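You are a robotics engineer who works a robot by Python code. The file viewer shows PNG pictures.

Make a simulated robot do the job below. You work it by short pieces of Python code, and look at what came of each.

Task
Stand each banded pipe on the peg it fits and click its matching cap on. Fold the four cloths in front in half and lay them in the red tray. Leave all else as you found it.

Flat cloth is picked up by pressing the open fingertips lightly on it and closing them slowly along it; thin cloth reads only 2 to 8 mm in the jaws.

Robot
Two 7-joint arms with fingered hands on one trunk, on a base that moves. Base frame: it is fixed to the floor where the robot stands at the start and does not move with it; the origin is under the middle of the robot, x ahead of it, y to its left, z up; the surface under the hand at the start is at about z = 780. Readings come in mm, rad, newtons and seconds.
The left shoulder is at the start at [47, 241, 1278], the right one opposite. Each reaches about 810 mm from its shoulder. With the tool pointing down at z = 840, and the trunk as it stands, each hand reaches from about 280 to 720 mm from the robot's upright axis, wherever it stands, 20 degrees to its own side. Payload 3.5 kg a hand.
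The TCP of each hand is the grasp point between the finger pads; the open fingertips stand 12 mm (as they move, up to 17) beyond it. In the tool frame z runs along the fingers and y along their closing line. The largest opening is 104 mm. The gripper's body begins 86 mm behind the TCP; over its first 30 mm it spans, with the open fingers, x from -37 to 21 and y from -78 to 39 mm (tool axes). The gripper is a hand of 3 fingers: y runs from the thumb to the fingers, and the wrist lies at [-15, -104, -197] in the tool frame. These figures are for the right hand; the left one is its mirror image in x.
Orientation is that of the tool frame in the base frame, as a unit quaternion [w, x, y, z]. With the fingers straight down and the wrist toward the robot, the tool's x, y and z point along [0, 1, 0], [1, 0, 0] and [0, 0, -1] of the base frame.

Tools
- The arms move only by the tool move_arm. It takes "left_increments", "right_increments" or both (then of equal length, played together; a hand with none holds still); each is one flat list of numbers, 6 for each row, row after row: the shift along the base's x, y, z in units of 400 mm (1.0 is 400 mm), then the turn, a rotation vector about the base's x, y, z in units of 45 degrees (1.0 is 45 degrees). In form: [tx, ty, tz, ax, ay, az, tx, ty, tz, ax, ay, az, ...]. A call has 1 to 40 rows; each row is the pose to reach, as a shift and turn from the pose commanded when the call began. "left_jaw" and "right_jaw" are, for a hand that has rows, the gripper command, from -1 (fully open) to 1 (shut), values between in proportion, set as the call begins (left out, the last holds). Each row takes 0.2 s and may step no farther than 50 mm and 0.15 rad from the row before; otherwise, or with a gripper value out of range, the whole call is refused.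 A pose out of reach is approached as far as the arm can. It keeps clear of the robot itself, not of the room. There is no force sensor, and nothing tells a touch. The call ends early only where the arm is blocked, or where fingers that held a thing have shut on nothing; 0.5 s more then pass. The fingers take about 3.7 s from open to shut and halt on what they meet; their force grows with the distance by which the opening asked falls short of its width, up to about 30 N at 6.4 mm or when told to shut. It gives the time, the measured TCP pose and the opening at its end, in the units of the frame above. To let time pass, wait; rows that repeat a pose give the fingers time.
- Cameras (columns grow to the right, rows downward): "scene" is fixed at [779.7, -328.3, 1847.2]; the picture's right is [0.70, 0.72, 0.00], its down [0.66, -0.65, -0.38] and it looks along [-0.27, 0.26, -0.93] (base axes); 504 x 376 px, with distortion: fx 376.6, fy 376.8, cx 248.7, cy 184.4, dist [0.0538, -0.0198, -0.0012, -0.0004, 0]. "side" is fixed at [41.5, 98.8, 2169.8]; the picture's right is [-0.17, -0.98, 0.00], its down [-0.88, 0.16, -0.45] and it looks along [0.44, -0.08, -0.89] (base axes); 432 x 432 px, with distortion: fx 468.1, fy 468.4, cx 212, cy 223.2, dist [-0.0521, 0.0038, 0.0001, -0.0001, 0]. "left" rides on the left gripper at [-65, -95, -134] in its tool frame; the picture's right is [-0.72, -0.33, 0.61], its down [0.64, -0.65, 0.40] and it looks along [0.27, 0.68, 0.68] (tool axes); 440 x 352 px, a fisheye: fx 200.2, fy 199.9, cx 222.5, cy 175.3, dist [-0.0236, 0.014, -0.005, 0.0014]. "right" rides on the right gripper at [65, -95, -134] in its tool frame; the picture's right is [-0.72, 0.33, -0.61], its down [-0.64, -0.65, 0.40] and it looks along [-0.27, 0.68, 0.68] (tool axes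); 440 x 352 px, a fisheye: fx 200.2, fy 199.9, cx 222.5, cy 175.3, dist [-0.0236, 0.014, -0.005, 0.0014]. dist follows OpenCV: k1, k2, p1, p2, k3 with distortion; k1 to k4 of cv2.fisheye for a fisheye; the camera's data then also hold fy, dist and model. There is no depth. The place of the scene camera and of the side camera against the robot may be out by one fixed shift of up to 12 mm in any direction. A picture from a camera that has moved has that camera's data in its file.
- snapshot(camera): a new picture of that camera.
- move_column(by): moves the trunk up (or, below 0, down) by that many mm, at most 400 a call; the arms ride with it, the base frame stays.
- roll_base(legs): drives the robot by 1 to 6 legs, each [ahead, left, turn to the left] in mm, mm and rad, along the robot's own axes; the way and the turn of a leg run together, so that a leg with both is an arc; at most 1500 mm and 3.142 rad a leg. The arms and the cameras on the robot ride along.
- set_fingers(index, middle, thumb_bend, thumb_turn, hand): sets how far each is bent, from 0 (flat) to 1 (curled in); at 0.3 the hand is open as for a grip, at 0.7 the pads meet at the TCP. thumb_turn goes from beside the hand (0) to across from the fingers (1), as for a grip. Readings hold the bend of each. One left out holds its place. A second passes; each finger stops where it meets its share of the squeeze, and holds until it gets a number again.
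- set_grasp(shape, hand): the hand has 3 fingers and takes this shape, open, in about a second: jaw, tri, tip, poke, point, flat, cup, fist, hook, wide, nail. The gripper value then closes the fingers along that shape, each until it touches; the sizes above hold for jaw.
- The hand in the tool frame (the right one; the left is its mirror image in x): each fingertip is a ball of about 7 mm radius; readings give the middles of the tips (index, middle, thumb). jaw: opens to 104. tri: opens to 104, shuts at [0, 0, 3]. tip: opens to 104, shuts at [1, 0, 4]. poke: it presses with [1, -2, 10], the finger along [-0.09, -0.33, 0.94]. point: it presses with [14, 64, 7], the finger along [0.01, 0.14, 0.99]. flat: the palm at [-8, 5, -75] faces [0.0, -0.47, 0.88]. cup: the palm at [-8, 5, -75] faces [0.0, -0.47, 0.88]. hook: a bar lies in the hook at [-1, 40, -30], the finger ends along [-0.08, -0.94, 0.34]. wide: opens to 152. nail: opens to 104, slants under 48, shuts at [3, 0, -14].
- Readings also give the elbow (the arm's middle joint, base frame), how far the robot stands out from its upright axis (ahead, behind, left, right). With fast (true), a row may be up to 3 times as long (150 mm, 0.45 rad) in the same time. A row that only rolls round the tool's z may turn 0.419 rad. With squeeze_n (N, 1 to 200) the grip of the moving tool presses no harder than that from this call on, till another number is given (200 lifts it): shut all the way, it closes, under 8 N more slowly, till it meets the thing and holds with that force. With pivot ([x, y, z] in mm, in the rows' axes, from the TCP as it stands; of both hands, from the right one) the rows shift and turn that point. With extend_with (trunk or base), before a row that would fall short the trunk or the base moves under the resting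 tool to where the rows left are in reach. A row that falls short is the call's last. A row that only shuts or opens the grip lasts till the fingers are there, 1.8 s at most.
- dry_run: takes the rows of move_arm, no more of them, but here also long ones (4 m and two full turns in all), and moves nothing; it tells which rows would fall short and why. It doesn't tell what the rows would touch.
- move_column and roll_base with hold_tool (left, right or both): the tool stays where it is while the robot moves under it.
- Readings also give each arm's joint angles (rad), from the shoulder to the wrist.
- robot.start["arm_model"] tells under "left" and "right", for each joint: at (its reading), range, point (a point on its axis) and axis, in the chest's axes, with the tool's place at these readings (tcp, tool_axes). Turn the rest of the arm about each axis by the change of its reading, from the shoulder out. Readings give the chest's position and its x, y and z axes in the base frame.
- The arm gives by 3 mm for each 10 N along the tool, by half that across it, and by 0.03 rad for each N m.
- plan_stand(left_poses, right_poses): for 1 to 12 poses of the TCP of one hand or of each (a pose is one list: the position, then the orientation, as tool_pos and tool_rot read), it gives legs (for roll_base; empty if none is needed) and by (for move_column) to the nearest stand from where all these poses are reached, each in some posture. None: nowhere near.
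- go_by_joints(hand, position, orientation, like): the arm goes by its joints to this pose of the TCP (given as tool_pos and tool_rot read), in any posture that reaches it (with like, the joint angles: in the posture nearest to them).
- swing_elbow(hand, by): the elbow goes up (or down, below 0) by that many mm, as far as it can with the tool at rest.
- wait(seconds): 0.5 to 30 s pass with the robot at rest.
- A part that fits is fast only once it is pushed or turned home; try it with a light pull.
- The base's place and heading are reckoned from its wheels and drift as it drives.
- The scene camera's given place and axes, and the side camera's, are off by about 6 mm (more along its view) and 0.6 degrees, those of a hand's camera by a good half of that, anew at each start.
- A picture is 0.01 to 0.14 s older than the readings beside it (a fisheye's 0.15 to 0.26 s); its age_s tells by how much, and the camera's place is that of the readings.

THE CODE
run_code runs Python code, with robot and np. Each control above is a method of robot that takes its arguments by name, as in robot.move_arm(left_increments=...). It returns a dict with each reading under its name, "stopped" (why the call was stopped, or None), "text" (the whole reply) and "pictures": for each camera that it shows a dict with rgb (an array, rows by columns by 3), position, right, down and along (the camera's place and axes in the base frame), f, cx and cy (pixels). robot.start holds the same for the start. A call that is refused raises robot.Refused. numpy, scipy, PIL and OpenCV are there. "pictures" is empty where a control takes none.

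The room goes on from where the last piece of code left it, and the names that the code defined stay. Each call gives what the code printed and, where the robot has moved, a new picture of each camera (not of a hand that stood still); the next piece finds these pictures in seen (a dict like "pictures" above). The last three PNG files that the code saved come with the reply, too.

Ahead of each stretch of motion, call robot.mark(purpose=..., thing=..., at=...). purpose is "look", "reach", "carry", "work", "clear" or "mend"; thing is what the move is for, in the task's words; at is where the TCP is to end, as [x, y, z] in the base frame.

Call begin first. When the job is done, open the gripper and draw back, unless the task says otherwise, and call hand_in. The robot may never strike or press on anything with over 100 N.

Request:
begin()

```text
The code runs in /workdir/runs/start0.
time_s: 0.0
left_tool_pos: [373.6, 250.7, 1005.7]
left_tool_rot: [-0.001, 0.707, 0.707, -0.001]
left_grip_width: 103.7
left_shape: jaw
left_bend: [0.3, 0.3, 0.3, 0.97]
left_fingertips: [[-6.3, 58.1, 2.1], [10.9, 59.7, 4.3], [0.2, -59.2, 1.8]]
left_joint angles: [0.152, 0.424, -0.068, 2.51, 0.33, -1.864, 0.394]
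left_elbow: [97.0, 363.0, 1005.0]
right_tool_pos: [444.9, -158.4, 1035.8]
right_tool_rot: [-0.001, 0.707, 0.707, -0.001]
right_grip_width: 103.7
right_shape: jaw
right_bend: [0.3, 0.3, 0.3, 0.97]
right_fingertips: [[5.8, 57.8, 2.6], [-10.9, 58.6, 4.0], [-0.3, -59.0, 1.8]]
right_joint angles: [0.995, 0.724, -1.002, 2.244, 0.616, -1.714, 1.157]
right_elbow: [249.0, -422.0, 1143.0]
trunk travel left (down, up): [-374.0, 380.0]
robot x, y, heading: [2.0, 0.4, 0.003]
stands out: [520.0, 240.0, 430.0, 500.0]
chest position: [27.4, 0.0, 1279.6]
chest axes: [[0.9971, 0.0, -0.0761], [0.0, 1.0, 0.0], [0.0761, 0.0, 0.9971]]
at 0 s; pictures: scene, right, left, side
```

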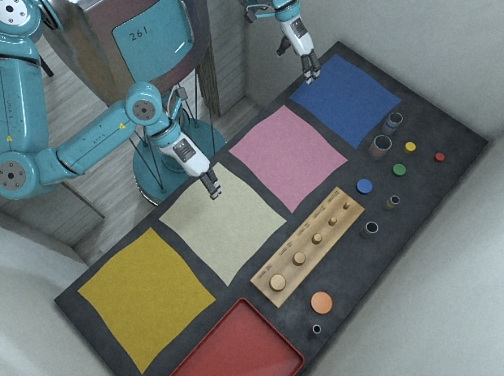

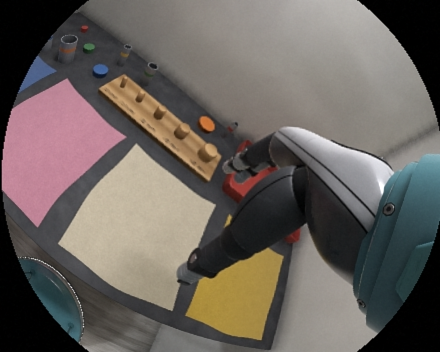

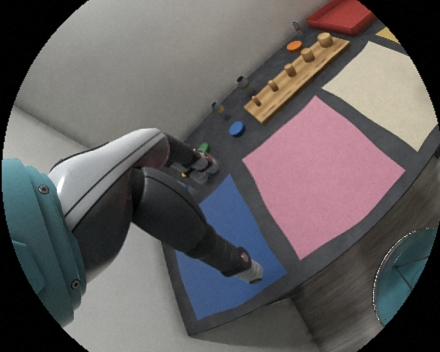

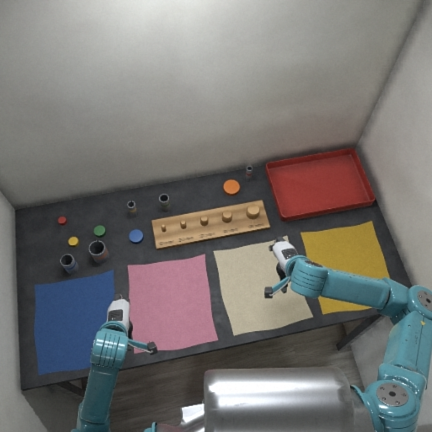

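```python
import cv2, json
from PIL import Image
print(robot.start.keys())
for k,v in robot.start['pictures'].items():
    print(k,{a:(b if a!='rgb' else b.shape) for a,b in v.items()})
print(robot.start['arm_model'])
def up(img,box,s,name):
    x0,y0,x1,y1=box
    im=cv2.resize(img[y0:y1,x0:x1],None,fx=s,fy=s,interpolation=cv2.INTER_CUBIC)
    Image.fromarray(im).save(name)
P=robot.start['pictures']
up(P['scene']['rgb'],(240,90,480,360),5,'a.png')
up(P['side']['rgb'],(40,140,290,290),6,'b.png')
up(P['right']['rgb'],(40,10,260,200),6,'c.png')
```

```text
dict_keys(['stopped', 'text', 'time_s', 'left_tool_pos', 'left_tool_rot', 'left_grip_width', 'left_shape', 'left_bend', 'left_fingertips', 'left_joint angles', 'left_elbow', 'right_tool_pos', 'right_tool_rot', 'right_grip_width', 'right_shape', 'right_bend', 'right_fingertips', 'right_joint angles', 'right_elbow', 'trunk travel left (down, up)', 'robot x, y, heading', 'stands out', 'chest position', 'chest axes', 'pictures', 'arm_model'])
scene {'position': array([ 779.7, -328.3, 1847.2]), 'right': array([0.6982, 0.7159, 0.    ]), 'down': array([ 0.6626, -0.6463, -0.3786]), 'along': array([-0.271 ,  0.2643, -0.9256]), 'f': 376.6, 'cx': 248.7, 'cy': 184.4, 'fy': 376.8, 'dist': array([ 0.0538, -0.0198, -0.0012, -0.0004,  0.    ]), 'model': 'radial', 'age_s': 0.081, 'rgb': (376, 504, 3)}
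right {'position': array([ 350.2,  -93.3, 1170.7]), 'right': array([ 0.3272, -0.7188,  0.6135]), 'down': array([-0.6528, -0.6412, -0.4033]), 'along': array([ 0.6832, -0.2685, -0.679 ]), 'f': 200.2, 'cx': 222.5, 'cy': 175.3, 'fy': 199.9, 'dist': array([-0.0236,  0.014 , -0.005 ,  0.0014]), 'model': 'fisheye', 'age_s': 0.236, 'rgb': (352, 440, 3)}
left {'position': array([ 277.8,  186.2, 1140.2]), 'right': array([-0.3273, -0.7198, -0.6122]), 'down': array([-0.6533,  0.6405, -0.4038]), 'along': array([ 0.6828,  0.2678, -0.6798]), 'f': 200.2, 'cx': 222.5, 'cy': 175.3, 'fy': 199.9, 'dist': array([-0.0236,  0.014 , -0.005 ,  0.0014]), 'model': 'fisheye', 'age_s': 0.232, 'rgb': (352, 440, 3)}
side {'position': array([  41.5,   98.8, 2169.8]), 'right': array([-0.1737, -0.9848,  0.    ]), 'down': array([-0.8813,  0.1555, -0.4462]), 'along': array([ 0.4394, -0.0775, -0.8949]), 'f': 468.1, 'cx': 212.0, 'cy': 223.2, 'fy': 468.4, 'dist': array([-0.0521,  0.0038,  0.0001, -0.0001,  0.    ]), 'model': 'radial', 'age_s': 0.053, 'rgb': (432, 432, 3)}
{'left': {'at': [0.15219, 0.42377, -0.06754, 2.50978, 0.32934, -1.86384, 0.39479], 'range': [[-1.15192, 2.96706], [-0.40143, 2.56563], [-2.56563, 2.56563], [0.03491, 2.51327], [-2.86234, 2.86234], [-2.00713, 2.00713], [-3.00197, 3.00197]], 'point': [[20.0, 173.5, 0.0], [20.0, 240.5, 0.0], [32.5, 277.7, -81.5], [90.1, 362.8, -268.2], [157.6, 335.5, -209.3], [247.2, 265.8, -57.8], [283.5, 265.8, -99.2]], 'axis': [[0.0, -1.0, 0.0], [0.9885, 0.0, 0.1515], [-0.1381, -0.4113, 0.901], [-0.0045, -0.9094, -0.4158], [-0.4735, 0.3682, -0.8001], [-0.2892, -0.9231, -0.2536], [-0.6597, 0.0002, 0.7516]], 'slides': [False, False, False, False, False, False, False], 'tcp': [366.1, 250.7, -246.8], 'tool_axes': [[0.0001, 1.0, -0.0001], [0.9972, -0.0001, 0.0745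], [0.0745, -0.0001, -0.9972]]}, 'right': {'at': [0.99397, 0.72484, -1.00164, 2.24362, 0.6154, -1.71339, 1.15698], 'range': [[-1.15192, 2.96706], [-0.40143, 2.56563], [-2.56563, 2.56563], [0.03491, 2.51327], [-2.86234, 2.86234], [-2.00713, 2.00713], [-3.00197, 3.00197]], 'point': [[20.0, -173.5, 0.0], [20.0, -240.5, 0.0], [76.8, -300.5, -36.9], [231.2, -422.3, -118.9], [277.2, -345.2, -92.5], [315.9, -173.6, -22.5], [352.2, -173.6, -63.9]], 'axis': [[0.0, -1.0, 0.0], [-0.5453, 0.0, -0.8382], [0.6276, -0.6629, -0.4082], [0.1599, -0.4035, 0.9009], [0.2048, 0.9064, 0.3696], [0.688, -0.4018, 0.6043], [0.6601, 0.0004, -0.7512]], 'slides': [False, False, False, False, False, False, False], 'tcp': [434.9, -158.4, -211.4], 'tool_axes': [[-0.0004, 1.0, 0.0001], [0.9972, 0.0004, 0.0751], [0.0751, 0.0002, -0.9972]]}}
at 0 s; pictures: a.png, b.png, c.png
```

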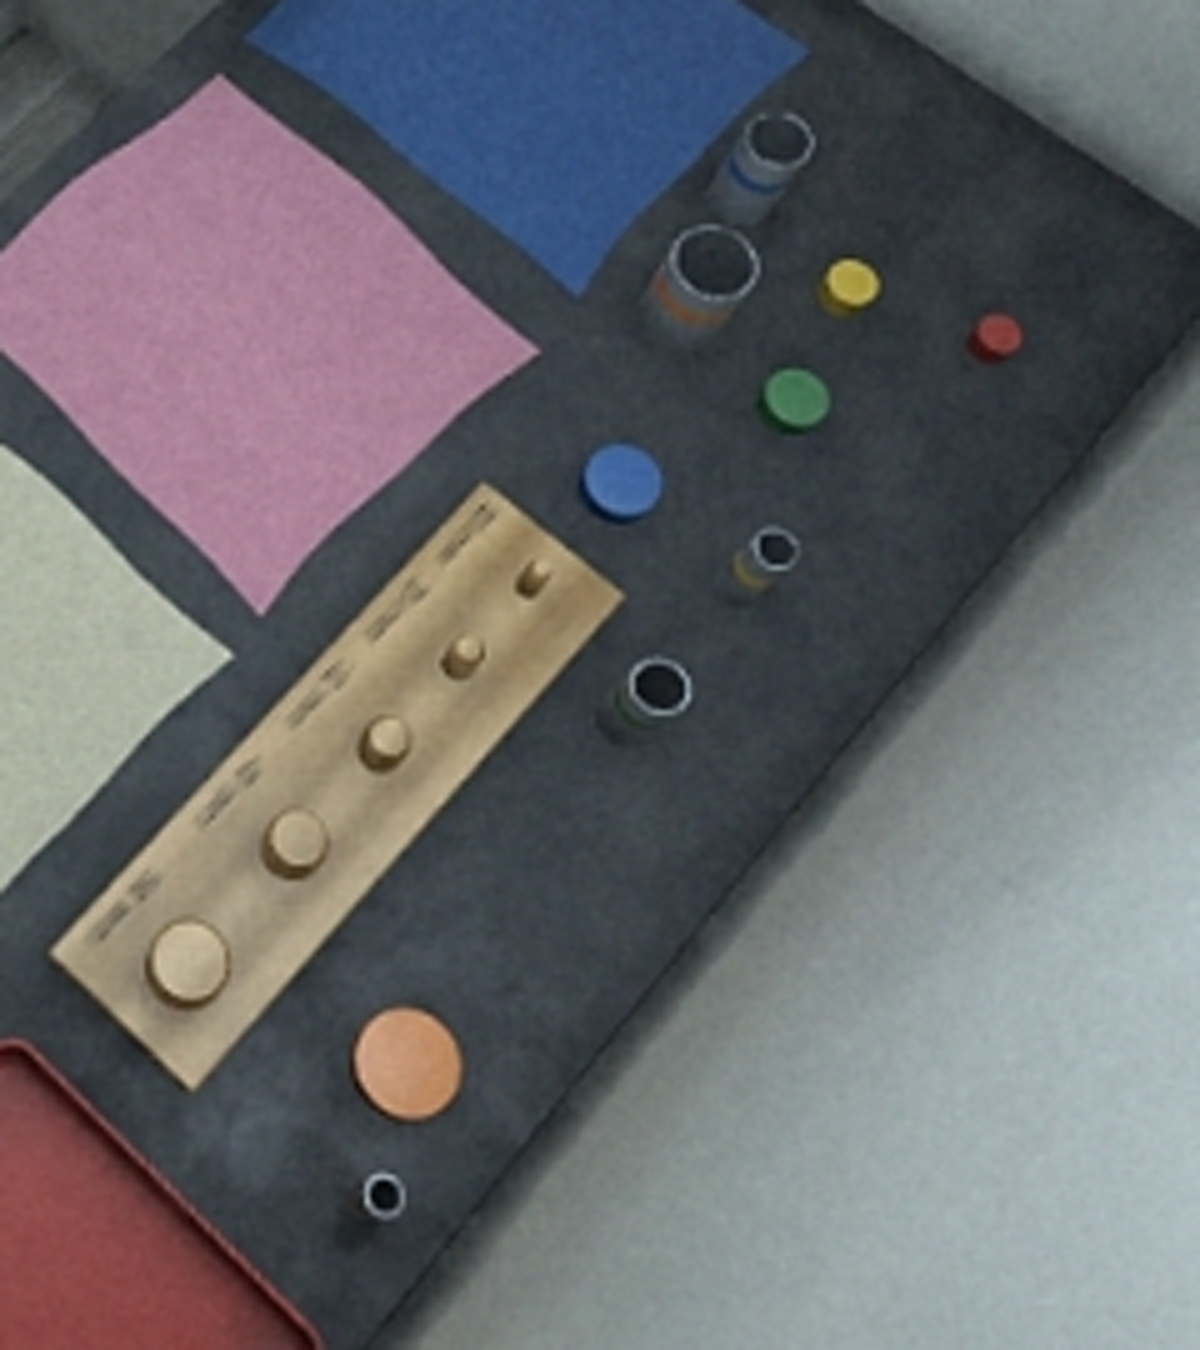

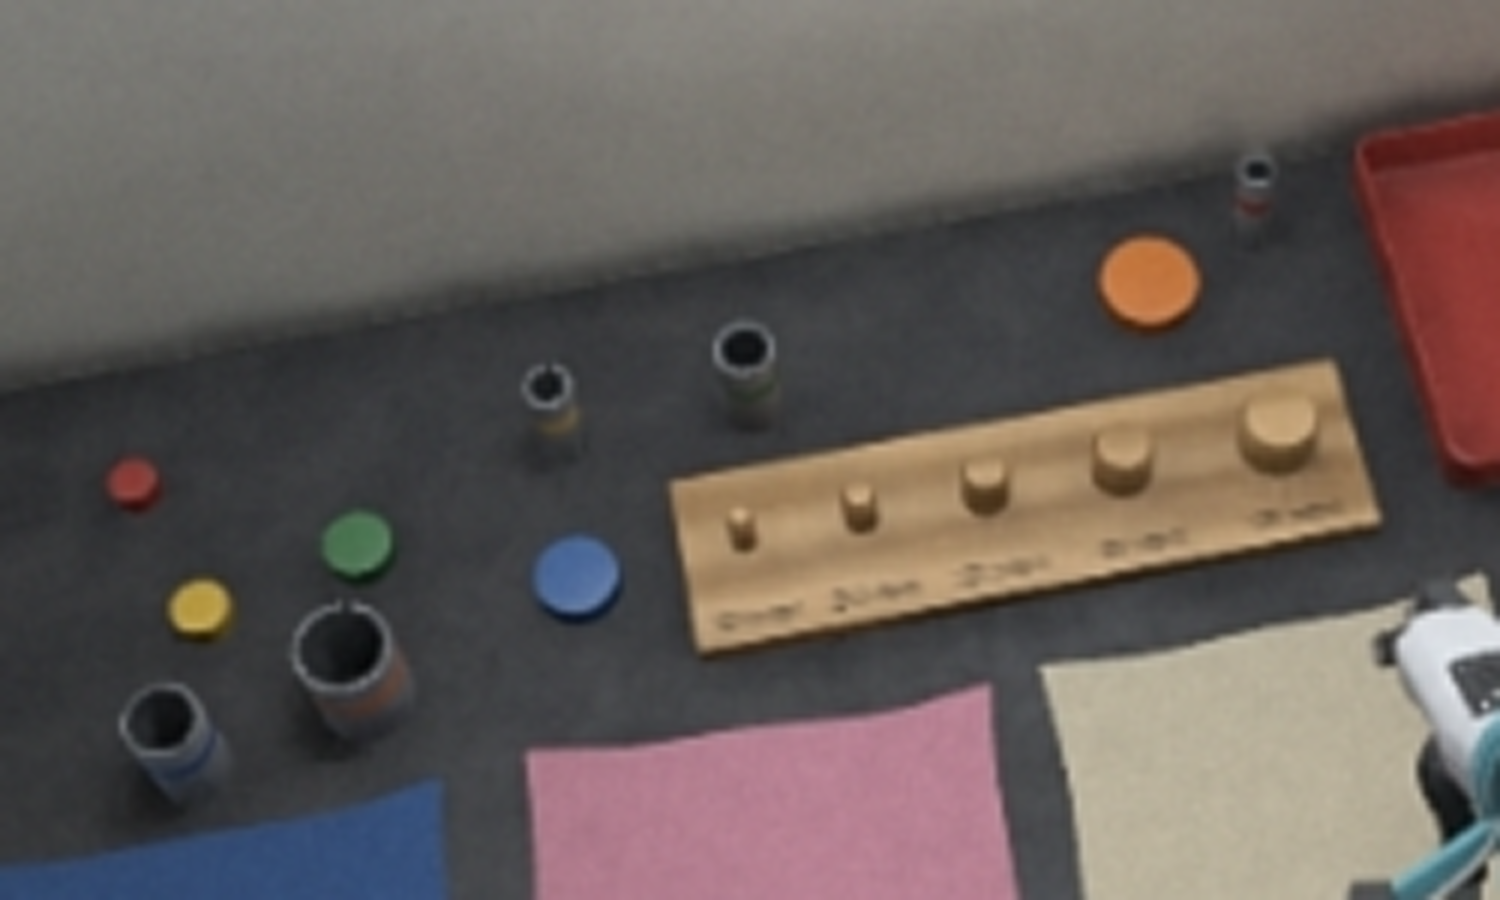

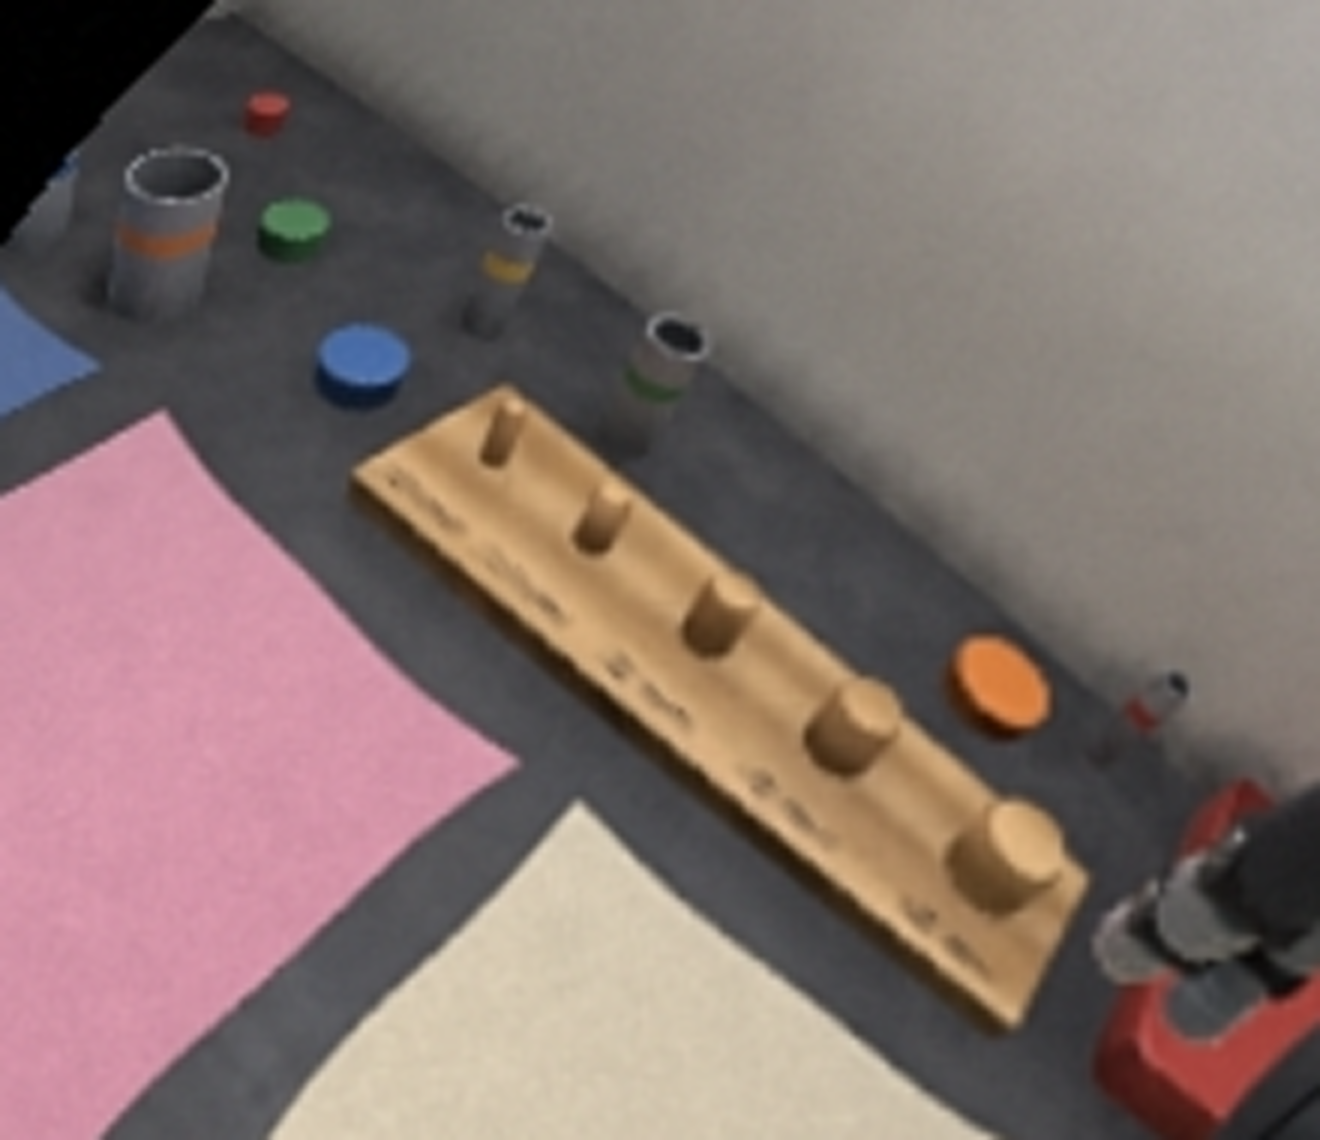

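```python
from scipy.spatial.transform import Rotation as Rot
from scipy.optimize import least_squares
def camR(c): 
    M=np.array([c['right'],c['down'],c['along']],float)
    U,S,V=np.linalg.svd(M); return U@V
def proj(c,X):
    X=np.atleast_2d(np.asarray(X,float))
    q=(X-c['position'])@camR(c).T
    d=c['dist']
    if c['model']=='fisheye':
        r=np.hypot(q[:,0],q[:,1]); th=np.arctan2(r,q[:,2])
        td=th*(1+d[0]*th**2+d[1]*th**4+d[2]*th**6+d[3]*th**8)
        s=td/np.maximum(r,1e-9); x=q[:,0]*s;y=q[:,1]*s
    else:
        a=q[:,0]/q[:,2];b=q[:,1]/q[:,2];r2=a*a+b*b
        k=1+d[0]*r2+d[1]*r2**2+d[4]*r2**3
        x=a*k+2*d[2]*a*b+d[3]*(r2+2*a*a); y=b*k+d[2]*(r2+2*b*b)+2*d[3]*a*b
    return np.c_[c['f']*x+c['cx'],c['fy']*y+c['cy']]
def ray(c,uv):
    uv=np.atleast_2d(np.asarray(uv,float)); d=c['dist']
    x=(uv[:,0]-c['cx'])/c['f']; y=(uv[:,1]-c['cy'])/c['fy']
    if c['model']=='fisheye':
        td=np.hypot(x,y); th=td.copy()
        for i in range(20): th=td/(1+d[0]*th**2+d[1]*th**4+d[2]*th**6+d[3]*th**8)
        s=np.sin(th)/np.maximum(td,1e-9); q=np.c_[x*s,y*s,np.cos(th)]
    else:
        a=x.copy();b=y.copy()
        for i in range(20):
            r2=a*a+b*b;k=1+d[0]*r2+d[1]*r2**2+d[4]*r2**3
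            a,b=(x-2*d[2]*a*b-d[3]*(r2+2*a*a))/k,(y-d[2]*(r2+2*b*b)-2*d[3]*a*b)/k
        q=np.c_[a,b,np.ones_like(a)];q/=np.linalg.norm(q,axis=1)[:,None]
    return q@camR(c)
def onz(c,uv,z):
    r=ray(c,uv); t=(z-c['position'][2])/r[:,2]; return c['position']+r*t[:,None]
def tri(obs):
    A=np.zeros((3,3));b=np.zeros(3)
    for c,uv in obs:
        r=ray(c,uv)[0];M=np.eye(3)-np.outer(r,r);A+=M;b+=M@c['position']
    return np.linalg.solve(A,b)
def snap(cam,n=4):
    ims=[];
    for i in range(n):
        c=robot.snapshot(camera=cam)['pictures'][cam]; ims.append(c['rgb'].astype(np.float32))
    c=dict(c); c['rgb']=np.clip(np.mean(ims,0)+.5,0,255).astype(np.uint8); c['f32']=np.mean(ims,0); return c
S0={k:snap(k,8) for k in ['scene','side','left','right']}
def view(c,box=None,s=3,name='a.png',gamma=1.0,pts=None,curves=None,grid=True):
    img=c['rgb'] if isinstance(c,dict) else c
    if box is None: box=(0,0,img.shape[1],img.shape[0])
    x0,y0,x1,y1=[int(v) for v in box]; x0=max(x0,0);y0=max(y0,0)
    im=cv2.resize(img[y0:y1,x0:x1],None,fx=s,fy=s,interpolation=cv2.INTER_CUBIC)
    if gamma!=1: im=(255*(im/255.)**gamma).astype(np.uint8)
    im=np.ascontiguousarray(im)
    T=lambda p:((p[0]-x0+.5)*s-.5,(p[1]-y0+.5)*s-.5)
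    if grid:
        st=10 if s>=5 else 20
        for u in range((x0//st+1)*st,x1,st):
            X=int(round(T((u,0))[0])); cv2.line(im,(X,0),(X,8),(255,255,0),1); cv2.putText(im,str(u),(X-12,20),0,.38,(255,255,0),1)
        for v in range((y0//st+1)*st,y1,st):
            Y=int(round(T((0,v))[1])); cv2.line(im,(0,Y),(8,Y),(255,255,0),1); cv2.putText(im,str(v),(10,Y+4),0,.38,(255,255,0),1)
    if pts is not None:
        for p in pts:
            X,Y=T(p); cv2.drawMarker(im,(int(round(X)),int(round(Y))),(255,0,255),cv2.MARKER_CROSS,9,1)
    if curves is not None:
        for cv in curves:
            q=np.array([T(p) for p in cv]); cv2.polylines(im,[np.round(q*16).astype(np.int32)],False,(0,255,255),1,cv2.LINE_AA,4)
    if name: Image.fromarray(im).save(name)
    return im
view(S0['scene'],None,3,'a.png',.8);view(S0['side'],(0,130,432,400),3.5,'b.png',.8);view(S0['left'],None,3,'c.png',.8)
print(robot.snapshot(camera='side')['text'])
```

```text
taken
at 0 s; pictures: a.png, b.png, c.png
```

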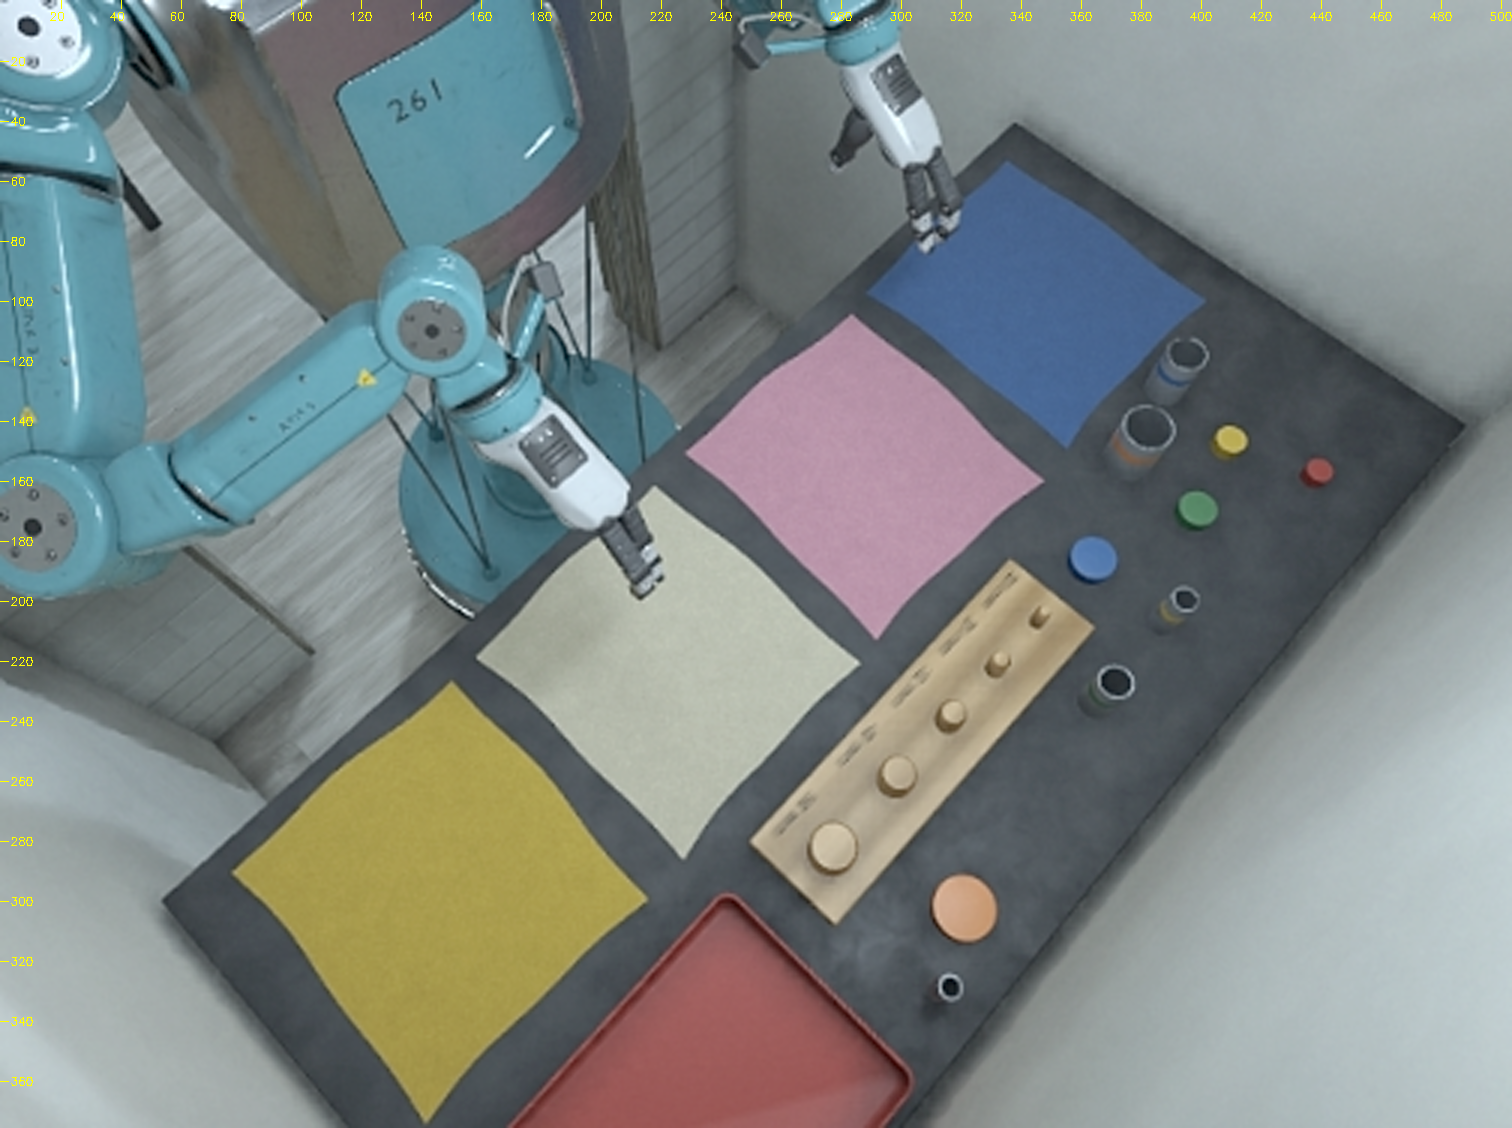

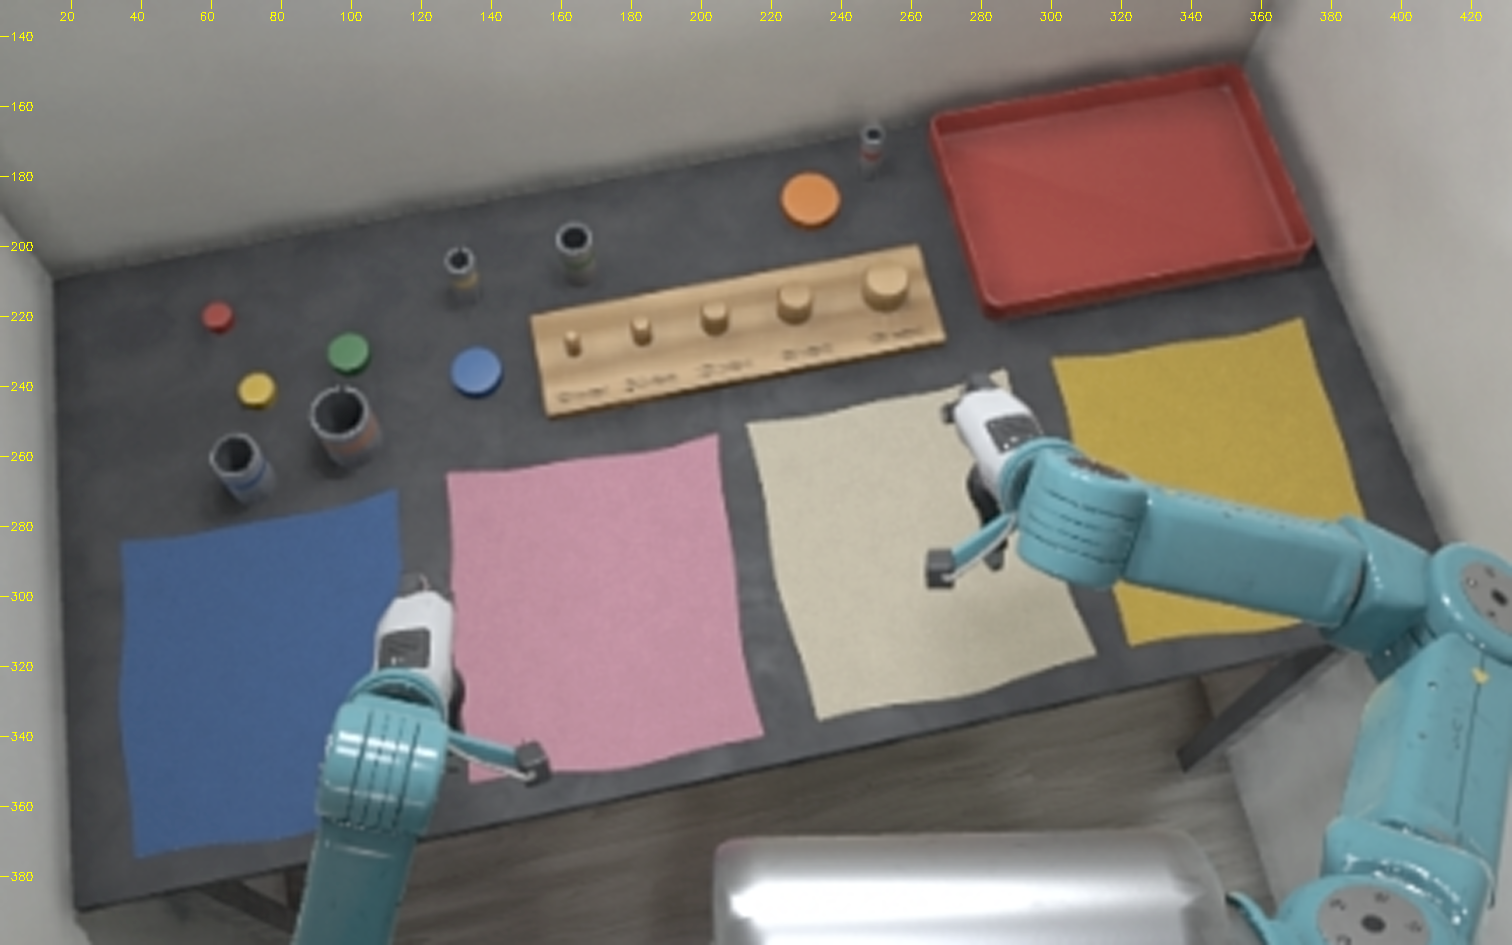

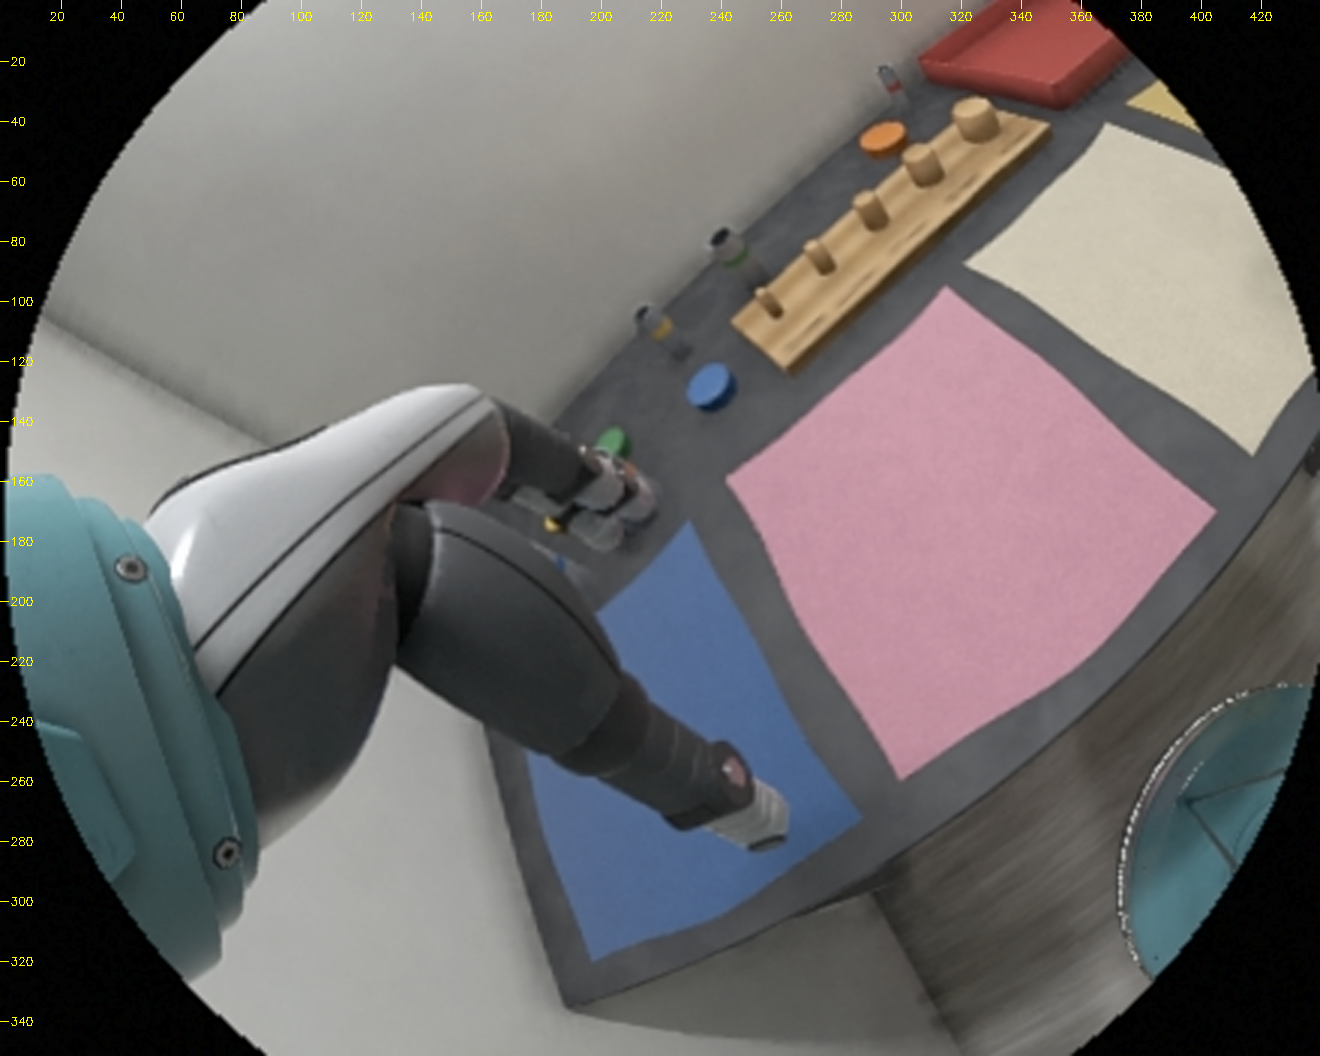

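```python
view(S0['right'],(0,0,330,352),4,'a.png',.8)
view(S0['left'],(200,0,440,200),6,'b.png',.8)
view(S0['scene'],(240,90,470,345),6,'c.png',.7)
```

```text
at 0 s; pictures: a.png, b.png, c.png
```

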